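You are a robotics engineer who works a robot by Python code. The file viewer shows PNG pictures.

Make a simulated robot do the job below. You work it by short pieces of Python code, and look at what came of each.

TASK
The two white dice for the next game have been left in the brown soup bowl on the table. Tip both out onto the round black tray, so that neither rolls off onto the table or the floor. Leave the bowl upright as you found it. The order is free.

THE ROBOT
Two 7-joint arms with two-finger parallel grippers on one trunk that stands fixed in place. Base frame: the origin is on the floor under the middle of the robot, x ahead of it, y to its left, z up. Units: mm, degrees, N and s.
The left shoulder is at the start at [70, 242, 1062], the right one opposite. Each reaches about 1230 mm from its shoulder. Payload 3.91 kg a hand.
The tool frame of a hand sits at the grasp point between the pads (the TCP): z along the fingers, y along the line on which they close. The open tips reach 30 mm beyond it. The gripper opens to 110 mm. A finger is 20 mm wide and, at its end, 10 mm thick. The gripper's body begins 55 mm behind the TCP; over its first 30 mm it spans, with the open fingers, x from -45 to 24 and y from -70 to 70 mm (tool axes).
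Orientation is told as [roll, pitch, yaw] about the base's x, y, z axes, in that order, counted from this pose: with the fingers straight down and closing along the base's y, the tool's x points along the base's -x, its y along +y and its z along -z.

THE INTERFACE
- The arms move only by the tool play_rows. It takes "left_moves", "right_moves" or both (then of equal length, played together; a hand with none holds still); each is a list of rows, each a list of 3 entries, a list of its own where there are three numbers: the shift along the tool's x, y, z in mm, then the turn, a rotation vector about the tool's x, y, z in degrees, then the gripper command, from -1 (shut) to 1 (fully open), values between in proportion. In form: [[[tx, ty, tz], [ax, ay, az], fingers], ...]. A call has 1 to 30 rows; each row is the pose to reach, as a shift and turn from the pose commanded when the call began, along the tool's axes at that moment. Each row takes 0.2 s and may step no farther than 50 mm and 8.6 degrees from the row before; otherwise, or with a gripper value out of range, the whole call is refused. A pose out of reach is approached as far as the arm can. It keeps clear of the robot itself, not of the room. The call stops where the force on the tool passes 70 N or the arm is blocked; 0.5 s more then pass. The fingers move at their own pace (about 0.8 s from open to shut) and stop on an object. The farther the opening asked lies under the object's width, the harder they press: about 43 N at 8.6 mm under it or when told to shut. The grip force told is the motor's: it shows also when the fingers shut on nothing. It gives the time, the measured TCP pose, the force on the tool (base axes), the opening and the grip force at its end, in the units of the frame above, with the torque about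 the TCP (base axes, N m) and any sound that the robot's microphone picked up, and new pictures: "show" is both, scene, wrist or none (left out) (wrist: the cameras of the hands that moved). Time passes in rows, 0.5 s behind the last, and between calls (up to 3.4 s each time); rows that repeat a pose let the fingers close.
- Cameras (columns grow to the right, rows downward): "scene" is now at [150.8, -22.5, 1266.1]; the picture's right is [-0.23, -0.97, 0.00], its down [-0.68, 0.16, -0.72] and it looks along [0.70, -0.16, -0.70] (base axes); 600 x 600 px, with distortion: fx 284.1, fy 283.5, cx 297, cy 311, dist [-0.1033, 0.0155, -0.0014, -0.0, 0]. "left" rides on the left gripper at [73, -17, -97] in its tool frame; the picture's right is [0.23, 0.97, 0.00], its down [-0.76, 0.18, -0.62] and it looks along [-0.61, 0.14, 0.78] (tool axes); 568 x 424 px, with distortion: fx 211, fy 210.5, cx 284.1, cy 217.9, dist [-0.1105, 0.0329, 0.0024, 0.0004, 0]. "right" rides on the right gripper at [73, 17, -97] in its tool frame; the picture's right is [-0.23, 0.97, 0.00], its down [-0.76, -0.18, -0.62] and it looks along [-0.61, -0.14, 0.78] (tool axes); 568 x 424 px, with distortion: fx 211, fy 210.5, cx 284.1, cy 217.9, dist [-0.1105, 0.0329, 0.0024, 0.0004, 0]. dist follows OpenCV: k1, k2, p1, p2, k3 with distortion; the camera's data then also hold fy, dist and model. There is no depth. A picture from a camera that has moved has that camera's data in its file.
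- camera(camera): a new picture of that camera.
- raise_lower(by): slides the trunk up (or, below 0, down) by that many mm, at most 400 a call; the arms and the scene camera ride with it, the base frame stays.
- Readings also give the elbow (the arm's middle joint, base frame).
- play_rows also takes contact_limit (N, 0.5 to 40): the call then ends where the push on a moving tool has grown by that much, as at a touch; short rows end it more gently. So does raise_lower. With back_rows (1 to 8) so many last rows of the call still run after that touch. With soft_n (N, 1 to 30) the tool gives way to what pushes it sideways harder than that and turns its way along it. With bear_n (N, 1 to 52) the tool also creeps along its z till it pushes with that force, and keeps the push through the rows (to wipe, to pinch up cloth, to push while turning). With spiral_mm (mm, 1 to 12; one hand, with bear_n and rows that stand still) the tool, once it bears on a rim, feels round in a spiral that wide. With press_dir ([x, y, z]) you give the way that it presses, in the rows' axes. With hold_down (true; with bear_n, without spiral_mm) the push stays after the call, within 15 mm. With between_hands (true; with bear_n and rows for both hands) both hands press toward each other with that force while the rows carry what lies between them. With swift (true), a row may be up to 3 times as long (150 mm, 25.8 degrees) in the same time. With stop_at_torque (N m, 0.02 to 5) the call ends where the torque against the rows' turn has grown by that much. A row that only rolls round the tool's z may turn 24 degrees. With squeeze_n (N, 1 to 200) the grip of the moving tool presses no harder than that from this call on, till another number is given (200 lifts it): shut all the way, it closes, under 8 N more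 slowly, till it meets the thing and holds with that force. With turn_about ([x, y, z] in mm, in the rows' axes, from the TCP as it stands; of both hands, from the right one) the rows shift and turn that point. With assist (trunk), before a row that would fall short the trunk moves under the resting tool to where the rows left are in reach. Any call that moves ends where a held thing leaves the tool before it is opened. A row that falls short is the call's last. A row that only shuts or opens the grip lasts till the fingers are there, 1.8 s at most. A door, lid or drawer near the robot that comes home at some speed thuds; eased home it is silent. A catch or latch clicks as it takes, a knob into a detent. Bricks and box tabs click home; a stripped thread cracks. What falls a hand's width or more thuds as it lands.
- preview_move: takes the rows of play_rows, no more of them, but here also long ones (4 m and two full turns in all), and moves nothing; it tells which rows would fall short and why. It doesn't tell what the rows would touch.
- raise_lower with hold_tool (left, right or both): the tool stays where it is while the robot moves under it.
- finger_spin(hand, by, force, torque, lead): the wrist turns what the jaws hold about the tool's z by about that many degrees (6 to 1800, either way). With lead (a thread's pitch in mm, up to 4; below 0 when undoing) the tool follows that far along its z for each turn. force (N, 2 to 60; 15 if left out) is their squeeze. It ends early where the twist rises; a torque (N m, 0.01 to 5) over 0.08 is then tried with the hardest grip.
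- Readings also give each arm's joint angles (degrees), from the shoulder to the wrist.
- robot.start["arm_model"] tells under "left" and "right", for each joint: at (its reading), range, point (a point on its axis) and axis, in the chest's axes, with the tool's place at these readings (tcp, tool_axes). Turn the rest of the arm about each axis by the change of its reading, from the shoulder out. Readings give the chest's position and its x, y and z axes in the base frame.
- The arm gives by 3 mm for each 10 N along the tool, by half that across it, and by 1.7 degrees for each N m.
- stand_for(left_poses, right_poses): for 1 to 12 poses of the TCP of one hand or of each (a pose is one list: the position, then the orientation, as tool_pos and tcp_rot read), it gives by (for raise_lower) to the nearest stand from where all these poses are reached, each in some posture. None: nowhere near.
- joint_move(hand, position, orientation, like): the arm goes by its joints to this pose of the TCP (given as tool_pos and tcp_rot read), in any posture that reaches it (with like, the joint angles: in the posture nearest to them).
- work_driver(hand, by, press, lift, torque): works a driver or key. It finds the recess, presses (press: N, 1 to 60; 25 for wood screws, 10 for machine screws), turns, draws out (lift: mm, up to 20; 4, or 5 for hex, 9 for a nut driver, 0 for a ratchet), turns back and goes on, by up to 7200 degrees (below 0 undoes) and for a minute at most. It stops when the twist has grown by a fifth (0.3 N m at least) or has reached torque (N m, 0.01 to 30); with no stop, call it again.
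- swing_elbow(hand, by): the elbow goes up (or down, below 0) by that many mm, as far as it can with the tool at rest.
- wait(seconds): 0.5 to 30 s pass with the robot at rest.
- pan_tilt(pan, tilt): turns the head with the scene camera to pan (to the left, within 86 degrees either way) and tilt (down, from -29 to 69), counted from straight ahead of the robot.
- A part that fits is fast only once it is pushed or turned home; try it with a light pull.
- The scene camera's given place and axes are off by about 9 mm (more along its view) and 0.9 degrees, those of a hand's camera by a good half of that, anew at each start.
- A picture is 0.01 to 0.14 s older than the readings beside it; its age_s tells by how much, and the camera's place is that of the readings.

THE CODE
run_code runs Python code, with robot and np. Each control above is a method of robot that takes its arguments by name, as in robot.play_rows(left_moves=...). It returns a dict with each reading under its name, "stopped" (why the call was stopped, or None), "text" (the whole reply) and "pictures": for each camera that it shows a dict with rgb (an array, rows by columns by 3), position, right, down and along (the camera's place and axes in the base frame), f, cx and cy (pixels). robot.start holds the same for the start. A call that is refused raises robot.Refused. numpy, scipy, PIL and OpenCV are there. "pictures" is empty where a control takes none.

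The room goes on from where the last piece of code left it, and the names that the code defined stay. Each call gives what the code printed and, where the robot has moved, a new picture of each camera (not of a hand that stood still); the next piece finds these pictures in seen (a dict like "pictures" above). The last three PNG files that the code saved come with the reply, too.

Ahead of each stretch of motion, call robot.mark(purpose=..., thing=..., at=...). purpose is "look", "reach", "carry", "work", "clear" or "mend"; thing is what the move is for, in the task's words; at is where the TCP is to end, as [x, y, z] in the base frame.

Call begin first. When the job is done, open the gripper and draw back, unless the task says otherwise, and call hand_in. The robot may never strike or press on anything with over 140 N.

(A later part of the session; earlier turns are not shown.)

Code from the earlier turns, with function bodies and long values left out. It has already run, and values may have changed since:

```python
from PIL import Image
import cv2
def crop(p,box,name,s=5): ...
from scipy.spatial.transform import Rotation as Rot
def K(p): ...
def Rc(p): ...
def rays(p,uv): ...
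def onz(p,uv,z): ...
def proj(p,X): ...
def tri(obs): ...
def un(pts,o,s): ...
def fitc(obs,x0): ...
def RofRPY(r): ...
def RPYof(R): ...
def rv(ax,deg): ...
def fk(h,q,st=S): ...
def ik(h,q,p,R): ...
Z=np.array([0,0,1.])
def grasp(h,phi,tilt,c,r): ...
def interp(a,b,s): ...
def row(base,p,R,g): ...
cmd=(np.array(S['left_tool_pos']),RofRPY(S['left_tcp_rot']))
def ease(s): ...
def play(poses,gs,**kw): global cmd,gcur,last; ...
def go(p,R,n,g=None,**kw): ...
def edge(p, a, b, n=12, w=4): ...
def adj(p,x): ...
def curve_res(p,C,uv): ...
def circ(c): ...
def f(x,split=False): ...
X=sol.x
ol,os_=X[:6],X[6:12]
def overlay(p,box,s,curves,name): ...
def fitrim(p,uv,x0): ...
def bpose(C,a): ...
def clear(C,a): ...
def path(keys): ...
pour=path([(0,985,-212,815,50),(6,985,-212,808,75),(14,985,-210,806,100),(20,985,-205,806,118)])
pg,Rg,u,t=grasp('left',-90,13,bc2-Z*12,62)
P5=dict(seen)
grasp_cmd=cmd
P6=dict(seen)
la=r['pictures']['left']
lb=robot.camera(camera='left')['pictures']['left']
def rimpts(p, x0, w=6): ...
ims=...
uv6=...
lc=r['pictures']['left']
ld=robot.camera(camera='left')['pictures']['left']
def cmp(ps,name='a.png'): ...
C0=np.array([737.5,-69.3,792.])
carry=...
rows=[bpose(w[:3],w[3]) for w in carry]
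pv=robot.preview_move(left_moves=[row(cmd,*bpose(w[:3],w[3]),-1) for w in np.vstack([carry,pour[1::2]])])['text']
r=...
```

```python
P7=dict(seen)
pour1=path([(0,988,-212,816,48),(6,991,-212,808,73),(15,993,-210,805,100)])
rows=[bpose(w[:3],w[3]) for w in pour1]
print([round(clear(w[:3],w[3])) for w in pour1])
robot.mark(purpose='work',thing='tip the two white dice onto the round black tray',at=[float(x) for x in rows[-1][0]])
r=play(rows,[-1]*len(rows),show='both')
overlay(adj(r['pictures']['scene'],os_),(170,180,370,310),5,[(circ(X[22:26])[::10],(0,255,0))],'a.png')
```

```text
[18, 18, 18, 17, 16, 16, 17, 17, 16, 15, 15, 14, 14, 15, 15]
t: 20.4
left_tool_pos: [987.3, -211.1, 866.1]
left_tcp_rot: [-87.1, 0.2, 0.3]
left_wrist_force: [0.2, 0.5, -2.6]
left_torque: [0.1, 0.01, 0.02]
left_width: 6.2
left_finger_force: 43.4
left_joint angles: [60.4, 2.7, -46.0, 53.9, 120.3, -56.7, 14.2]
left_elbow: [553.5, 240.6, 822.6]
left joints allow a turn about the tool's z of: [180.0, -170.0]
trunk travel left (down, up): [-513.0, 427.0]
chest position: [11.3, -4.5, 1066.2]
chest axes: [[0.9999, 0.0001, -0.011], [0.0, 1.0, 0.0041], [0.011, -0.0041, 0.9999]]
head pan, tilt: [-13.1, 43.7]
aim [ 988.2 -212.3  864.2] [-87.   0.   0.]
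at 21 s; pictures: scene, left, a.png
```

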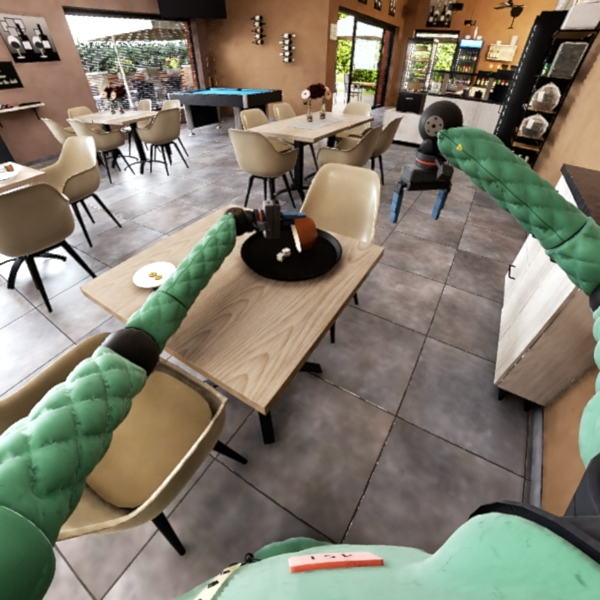

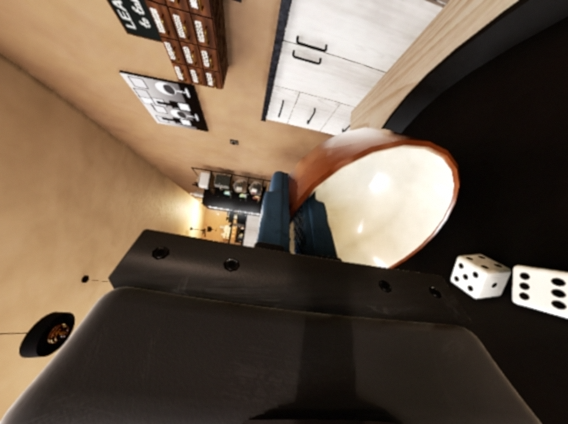

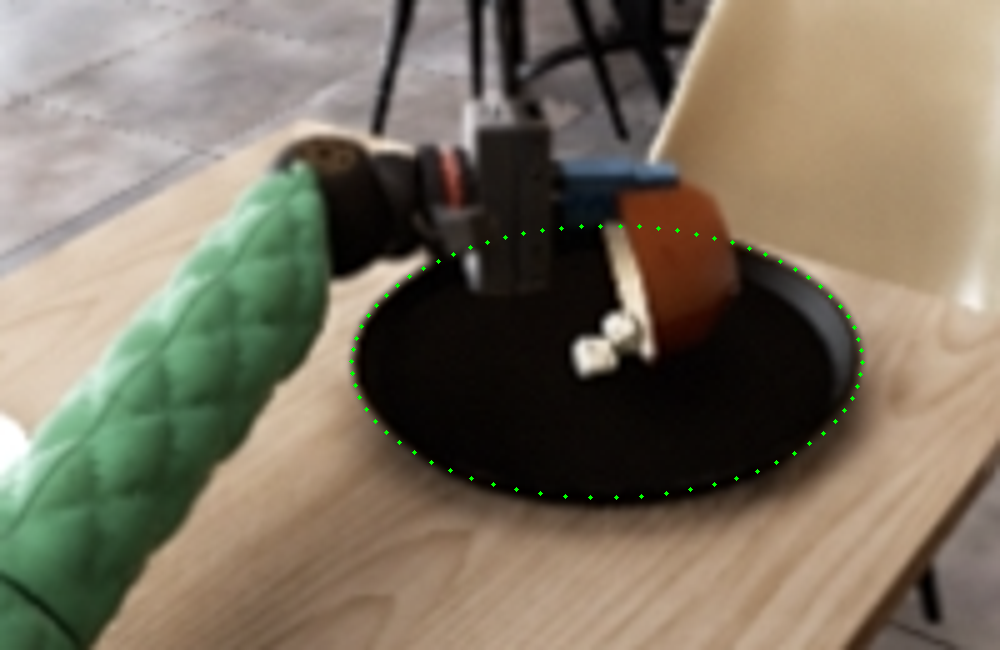

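```python
P8=dict(seen)
d=onz(adj(la,ol),un([(648,423),(643,587)],(220,100),5),750.6);dv=d[1]-d[0]
yaw=45.8-np.degrees(np.arctan2(dv[1],dv[0]));print('yaw to restore',yaw)
def bpose2(w): Q=rv(Z,w[4])@rv(t,-w[3]); return w[:3]+Q@(grasp_cmd[0]-C0),Q@grasp_cmd[1]
home=np.array([726.7,-51.7,792.])
back=path([(0,993,-210,805,100,0),(1,993,-210,813,99,0),(3,985,-208,843,88,0),(7,935,-180,862,58,2),(11,850,-128,862,27,yaw*.45),(15,755,-69,840,3,yaw*.9),(18,*home[:2],810,-.6,yaw),(20,*home[:2],798,-.6,yaw)])
rows=[bpose2(w) for w in back]
print([round(clear(w[:3],w[3])) for w in back])
print([round(np.linalg.norm(row(a,*b,0)[1]),1) for a,b in zip([cmd]+rows[:-1],rows)])
pv=robot.preview_move(left_moves=[row(cmd,*p,-1) for p in rows])['text'];print(pv)
if 'every row' in pv:
    robot.mark(purpose='carry',thing='brown soup bowl',at=[float(x) for x in rows[-1][0]-Z*6])
    r=play(rows,[-1]*len(rows),show='wrist')
    cmp([lc,r['pictures']['left']])
```

```text
yaw to restore 21.286386250398696
[23, 38, 52, 60, 65, 68, 68, 64, 61, 40, 37, 37, 41, 52, 46, 38, 27, 18, 11, 6]
[np.float64(1.0), np.float64(4.3), np.float64(6.7), np.float64(6.8), np.float64(7.6), np.float64(7.9), np.float64(7.8), np.float64(8.0), np.float64(8.3), np.float64(8.2), np.float64(7.6), np.float64(7.6), np.float64(7.8), np.float64(6.5), np.float64(4.0), np.float64(2.1), np.float64(1.5), np.float64(0.6), np.float64(0.0), np.float64(0.0)]
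every row is in reach
t: 25.6
left_tool_pos: [743.4, -109.0, 785.3]
left_tcp_rot: [13.3, -0.2, 21.4]
left_wrist_force: [-0.2, -0.9, -3.5]
left_torque: [-0.15, -0.05, 0.0]
left_width: 6.2
left_finger_force: 42.7
left_joint angles: [89.5, 13.0, -98.3, 90.4, 90.8, -94.6, 98.9]
left_elbow: [607.6, 329.2, 1053.1]
left joints allow a turn about the tool's z of: [270.0, -70.0]
trunk travel left (down, up): [-513.0, 427.0]
chest position: [12.6, -4.1, 1062.0]
chest axes: [[0.9999, 0.0001, -0.0104], [0.0, 1.0, 0.0039], [0.0104, -0.0039, 0.9999]]
head pan, tilt: [-13.1, 43.7]
aim [ 743.2 -107.3  784.9] [13.6  0.  21.3]
at 26 s; pictures: scene, left, a.png
```

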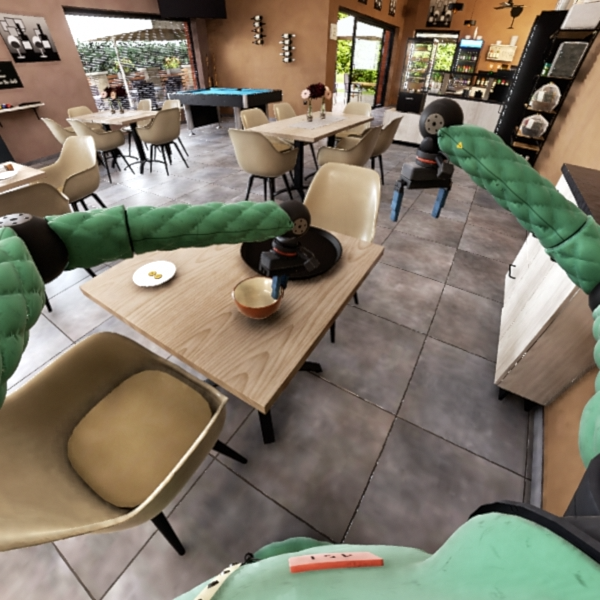

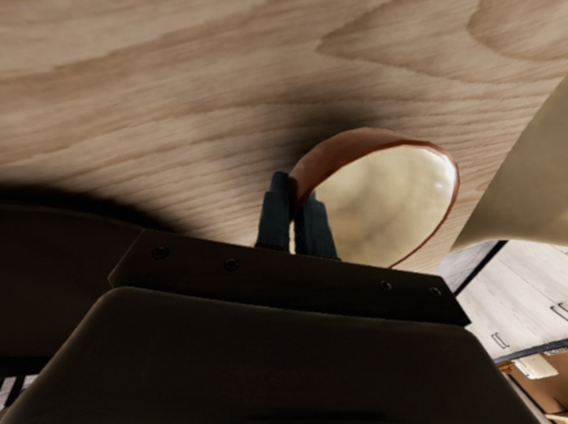

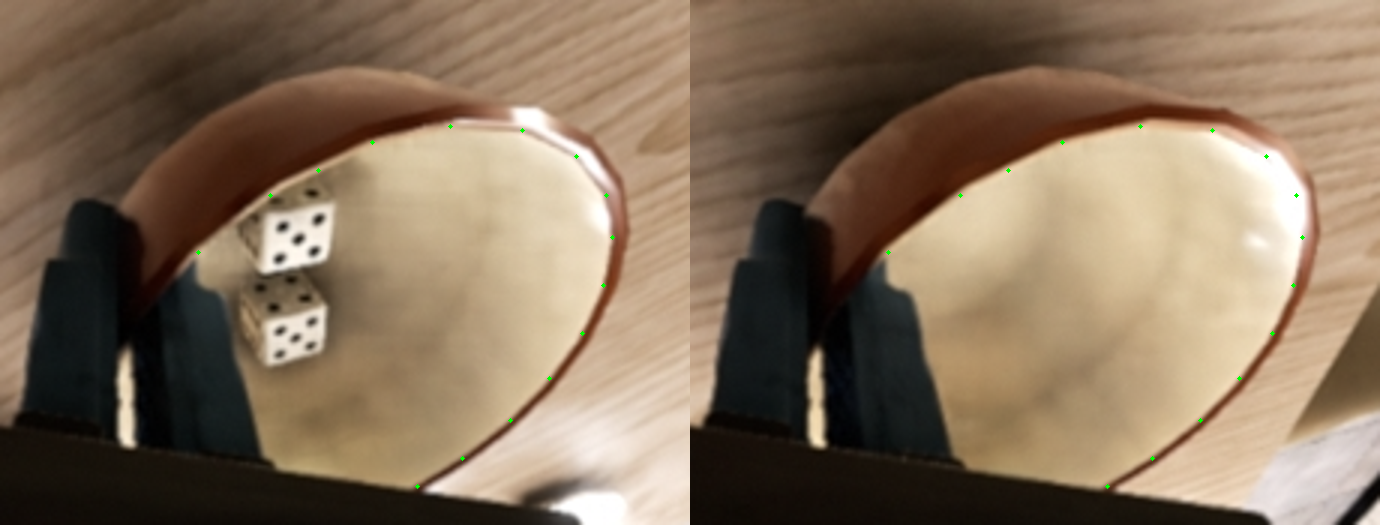

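```python
p0,Rp=cmd
r=play([(p0-Z*h,Rp) for h in (2.5,4.5,6,7)],[-1]*4,contact_limit=4)
```

```text
t: 26.7
left_tool_pos: [743.7, -107.9, 781.5]
left_tcp_rot: [13.4, -0.1, 21.4]
left_wrist_force: [0.0, -0.6, 1.4]
left_torque: [-0.11, -0.03, 0.01]
left_width: 6.2
left_finger_force: 43.1
left_joint angles: [89.1, 12.9, -98.4, 90.1, 90.5, -94.4, 98.8]
left_elbow: [603.0, 330.0, 1049.1]
left joints allow a turn about the tool's z of: [270.0, -70.0]
trunk travel left (down, up): [-508.0, 432.0]
chest position: [12.1, -4.2, 1062.1]
chest axes: [[0.9999, 0.0, -0.01], [0.0, 1.0, 0.004], [0.01, -0.004, 0.9999]]
head pan, tilt: [-13.1, 43.7]
aim [ 743.2 -107.3  777.9] [13.6  0.  21.3]
at 27 s; pictures: scene, left
```

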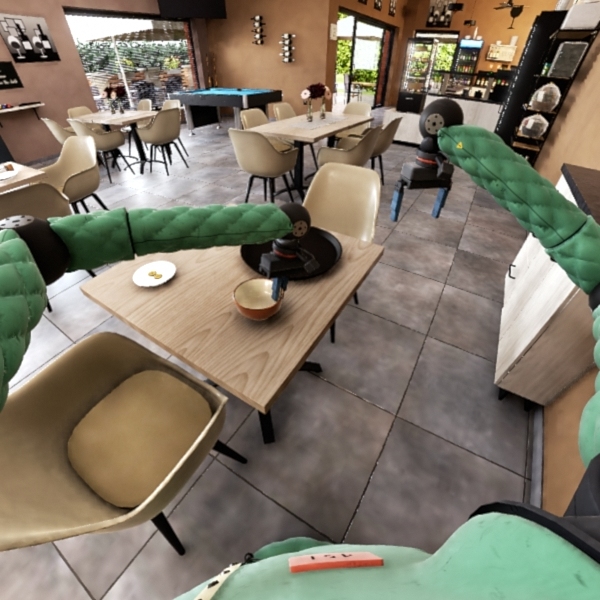

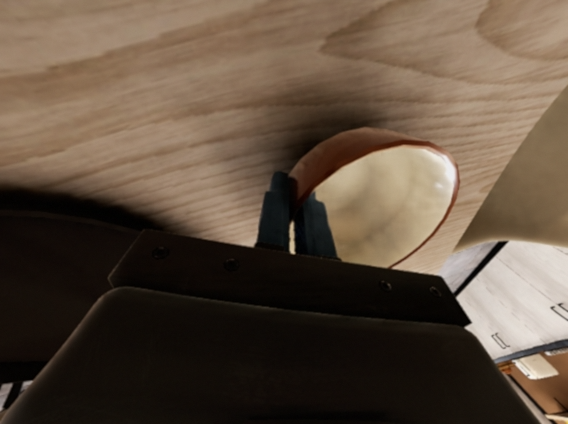

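```python
p0,Rp=cmd;zt=Rp[:,2]
end=np.array([715.,10,960])
robot.mark(purpose='clear',thing='brown soup bowl',at=[float(x) for x in end])
r=play([cmd],[-0.3])
if r['left_width']>30:
    W=path([(0,*p0,0),(1,*(p0-zt*10),0),(3,*(p0-zt*60),0),(5,*(p0-zt*105+[0,8,5]),.15),(11,*end,1)])
    Re=RofRPY([0,0,10])
    rows=[(w[:3],interp((p0,Rp),(p0,Re),w[3])[1]) for w in W]
    r=play(rows,[-0.3]*4+list(np.linspace(0,1,5))+[1,1],show='both')
    P9=r['pictures']
    overlay(adj(P9['scene'],os_),(200,195,390,340),6,[(circ(X[22:26])[::10],(0,255,0)),(circ(X[18:22])[::15],(0,255,0))],'a.png')
```

```text
t: 27.5
left_tool_pos: [744.5, -107.5, 779.7]
left_tcp_rot: [13.7, 0.0, 21.4]
left_wrist_force: [0.6, -0.5, -0.5]
left_mean force: [-0.54, -0.09, 0.67]
left_torque: [0.03, 0.06, 0.03]
left_width: 38.1
left_finger_force: 0.0
left_joint angles: [89.0, 12.9, -98.5, 90.0, 90.5, -94.4, 98.7]
left_elbow: [606.2, 327.9, 1047.8]
left joints allow a turn about the tool's z of: [270.0, -70.0]
trunk travel left (down, up): [-508.0, 432.0]
chest position: [12.3, -4.2, 1062.0]
chest axes: [[0.9999, 0.0001, -0.0101], [0.0, 1.0, 0.0039], [0.0101, -0.0039, 0.9999]]
head pan, tilt: [-13.1, 43.7]
aim [ 743.2 -107.3  777.9] [13.6  0.  21.3]
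t: 30.2
left_tool_pos: [713.9, 9.8, 960.6]
left_tcp_rot: [-0.1, -0.2, 9.9]
left_wrist_force: [0.2, -0.5, -0.4]
left_torque: [0.01, -0.02, 0.0]
left_width: 110.0
left_finger_force: 0.0
left_joint angles: [96.2, 30.7, -87.2, 106.9, 96.2, -93.9, 86.5]
left_elbow: [550.8, 484.7, 1118.6]
left joints allow a turn about the tool's z of: [250.0, -90.0]
trunk travel left (down, up): [-508.0, 432.0]
chest position: [10.3, -1.1, 1062.4]
chest axes: [[1.0, -0.0006, -0.0093], [0.0006, 1.0, 0.0016], [0.0093, -0.0016, 1.0]]
head pan, tilt: [-13.1, 43.7]
aim [715.  10. 960.] [-0.  0. 10.]
at 30 s; pictures: scene, left, a.png
```

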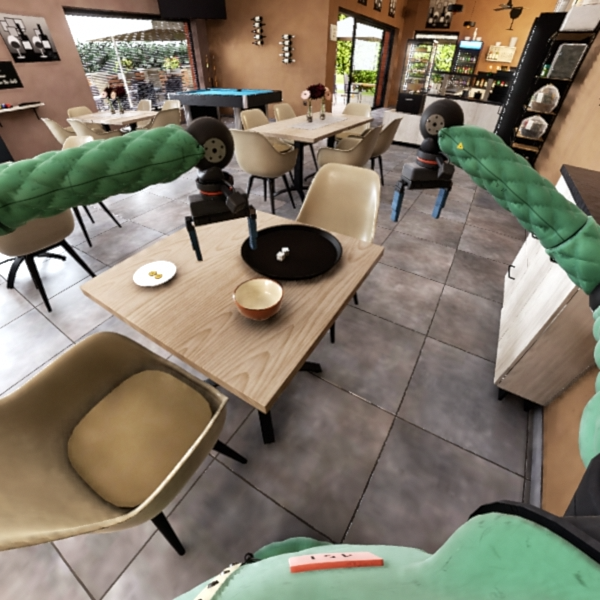

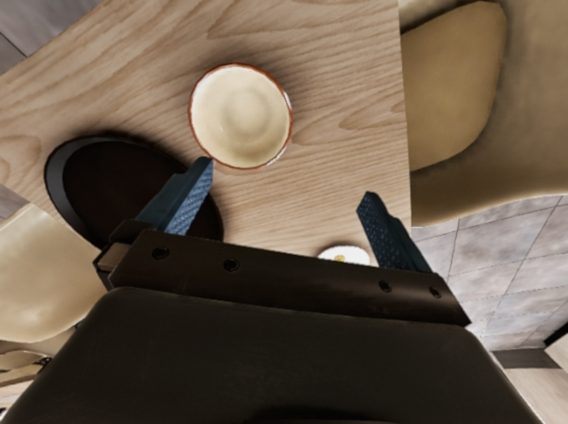

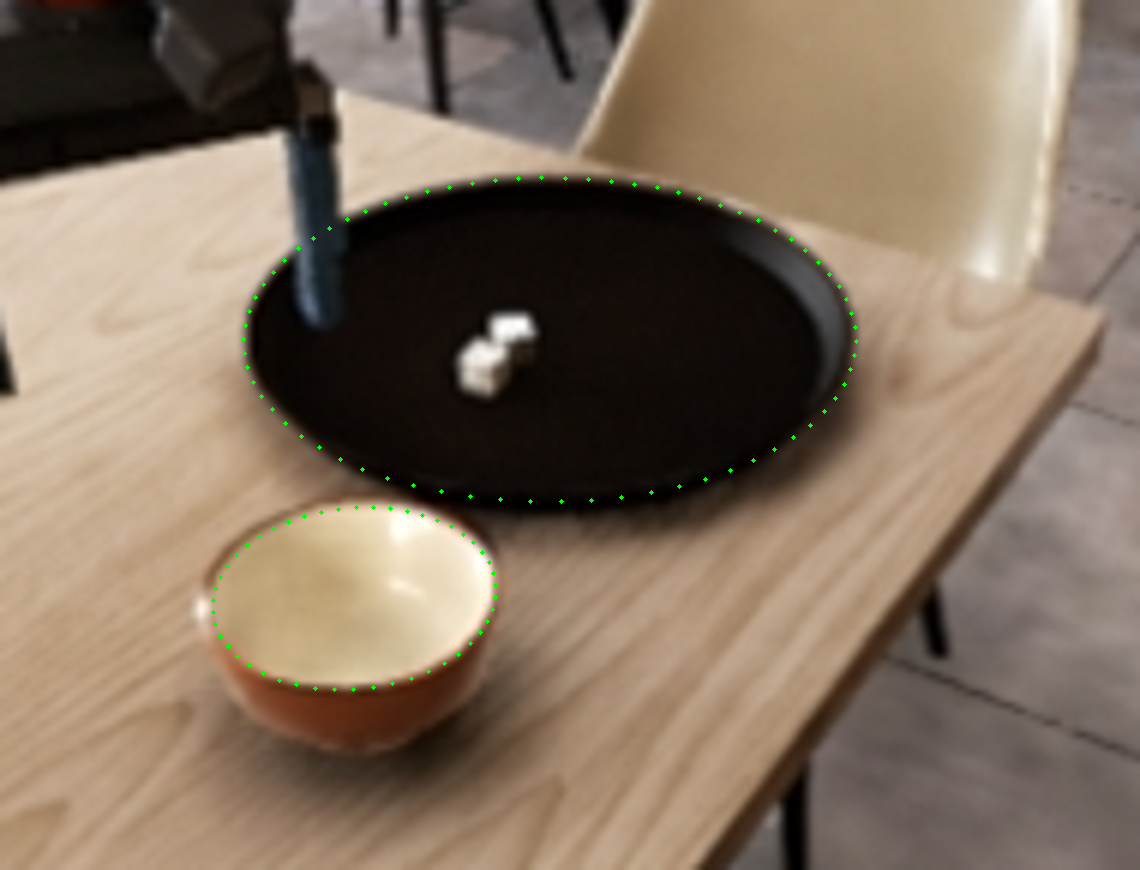

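Request:
hand_in()

```text
Handed in.
```

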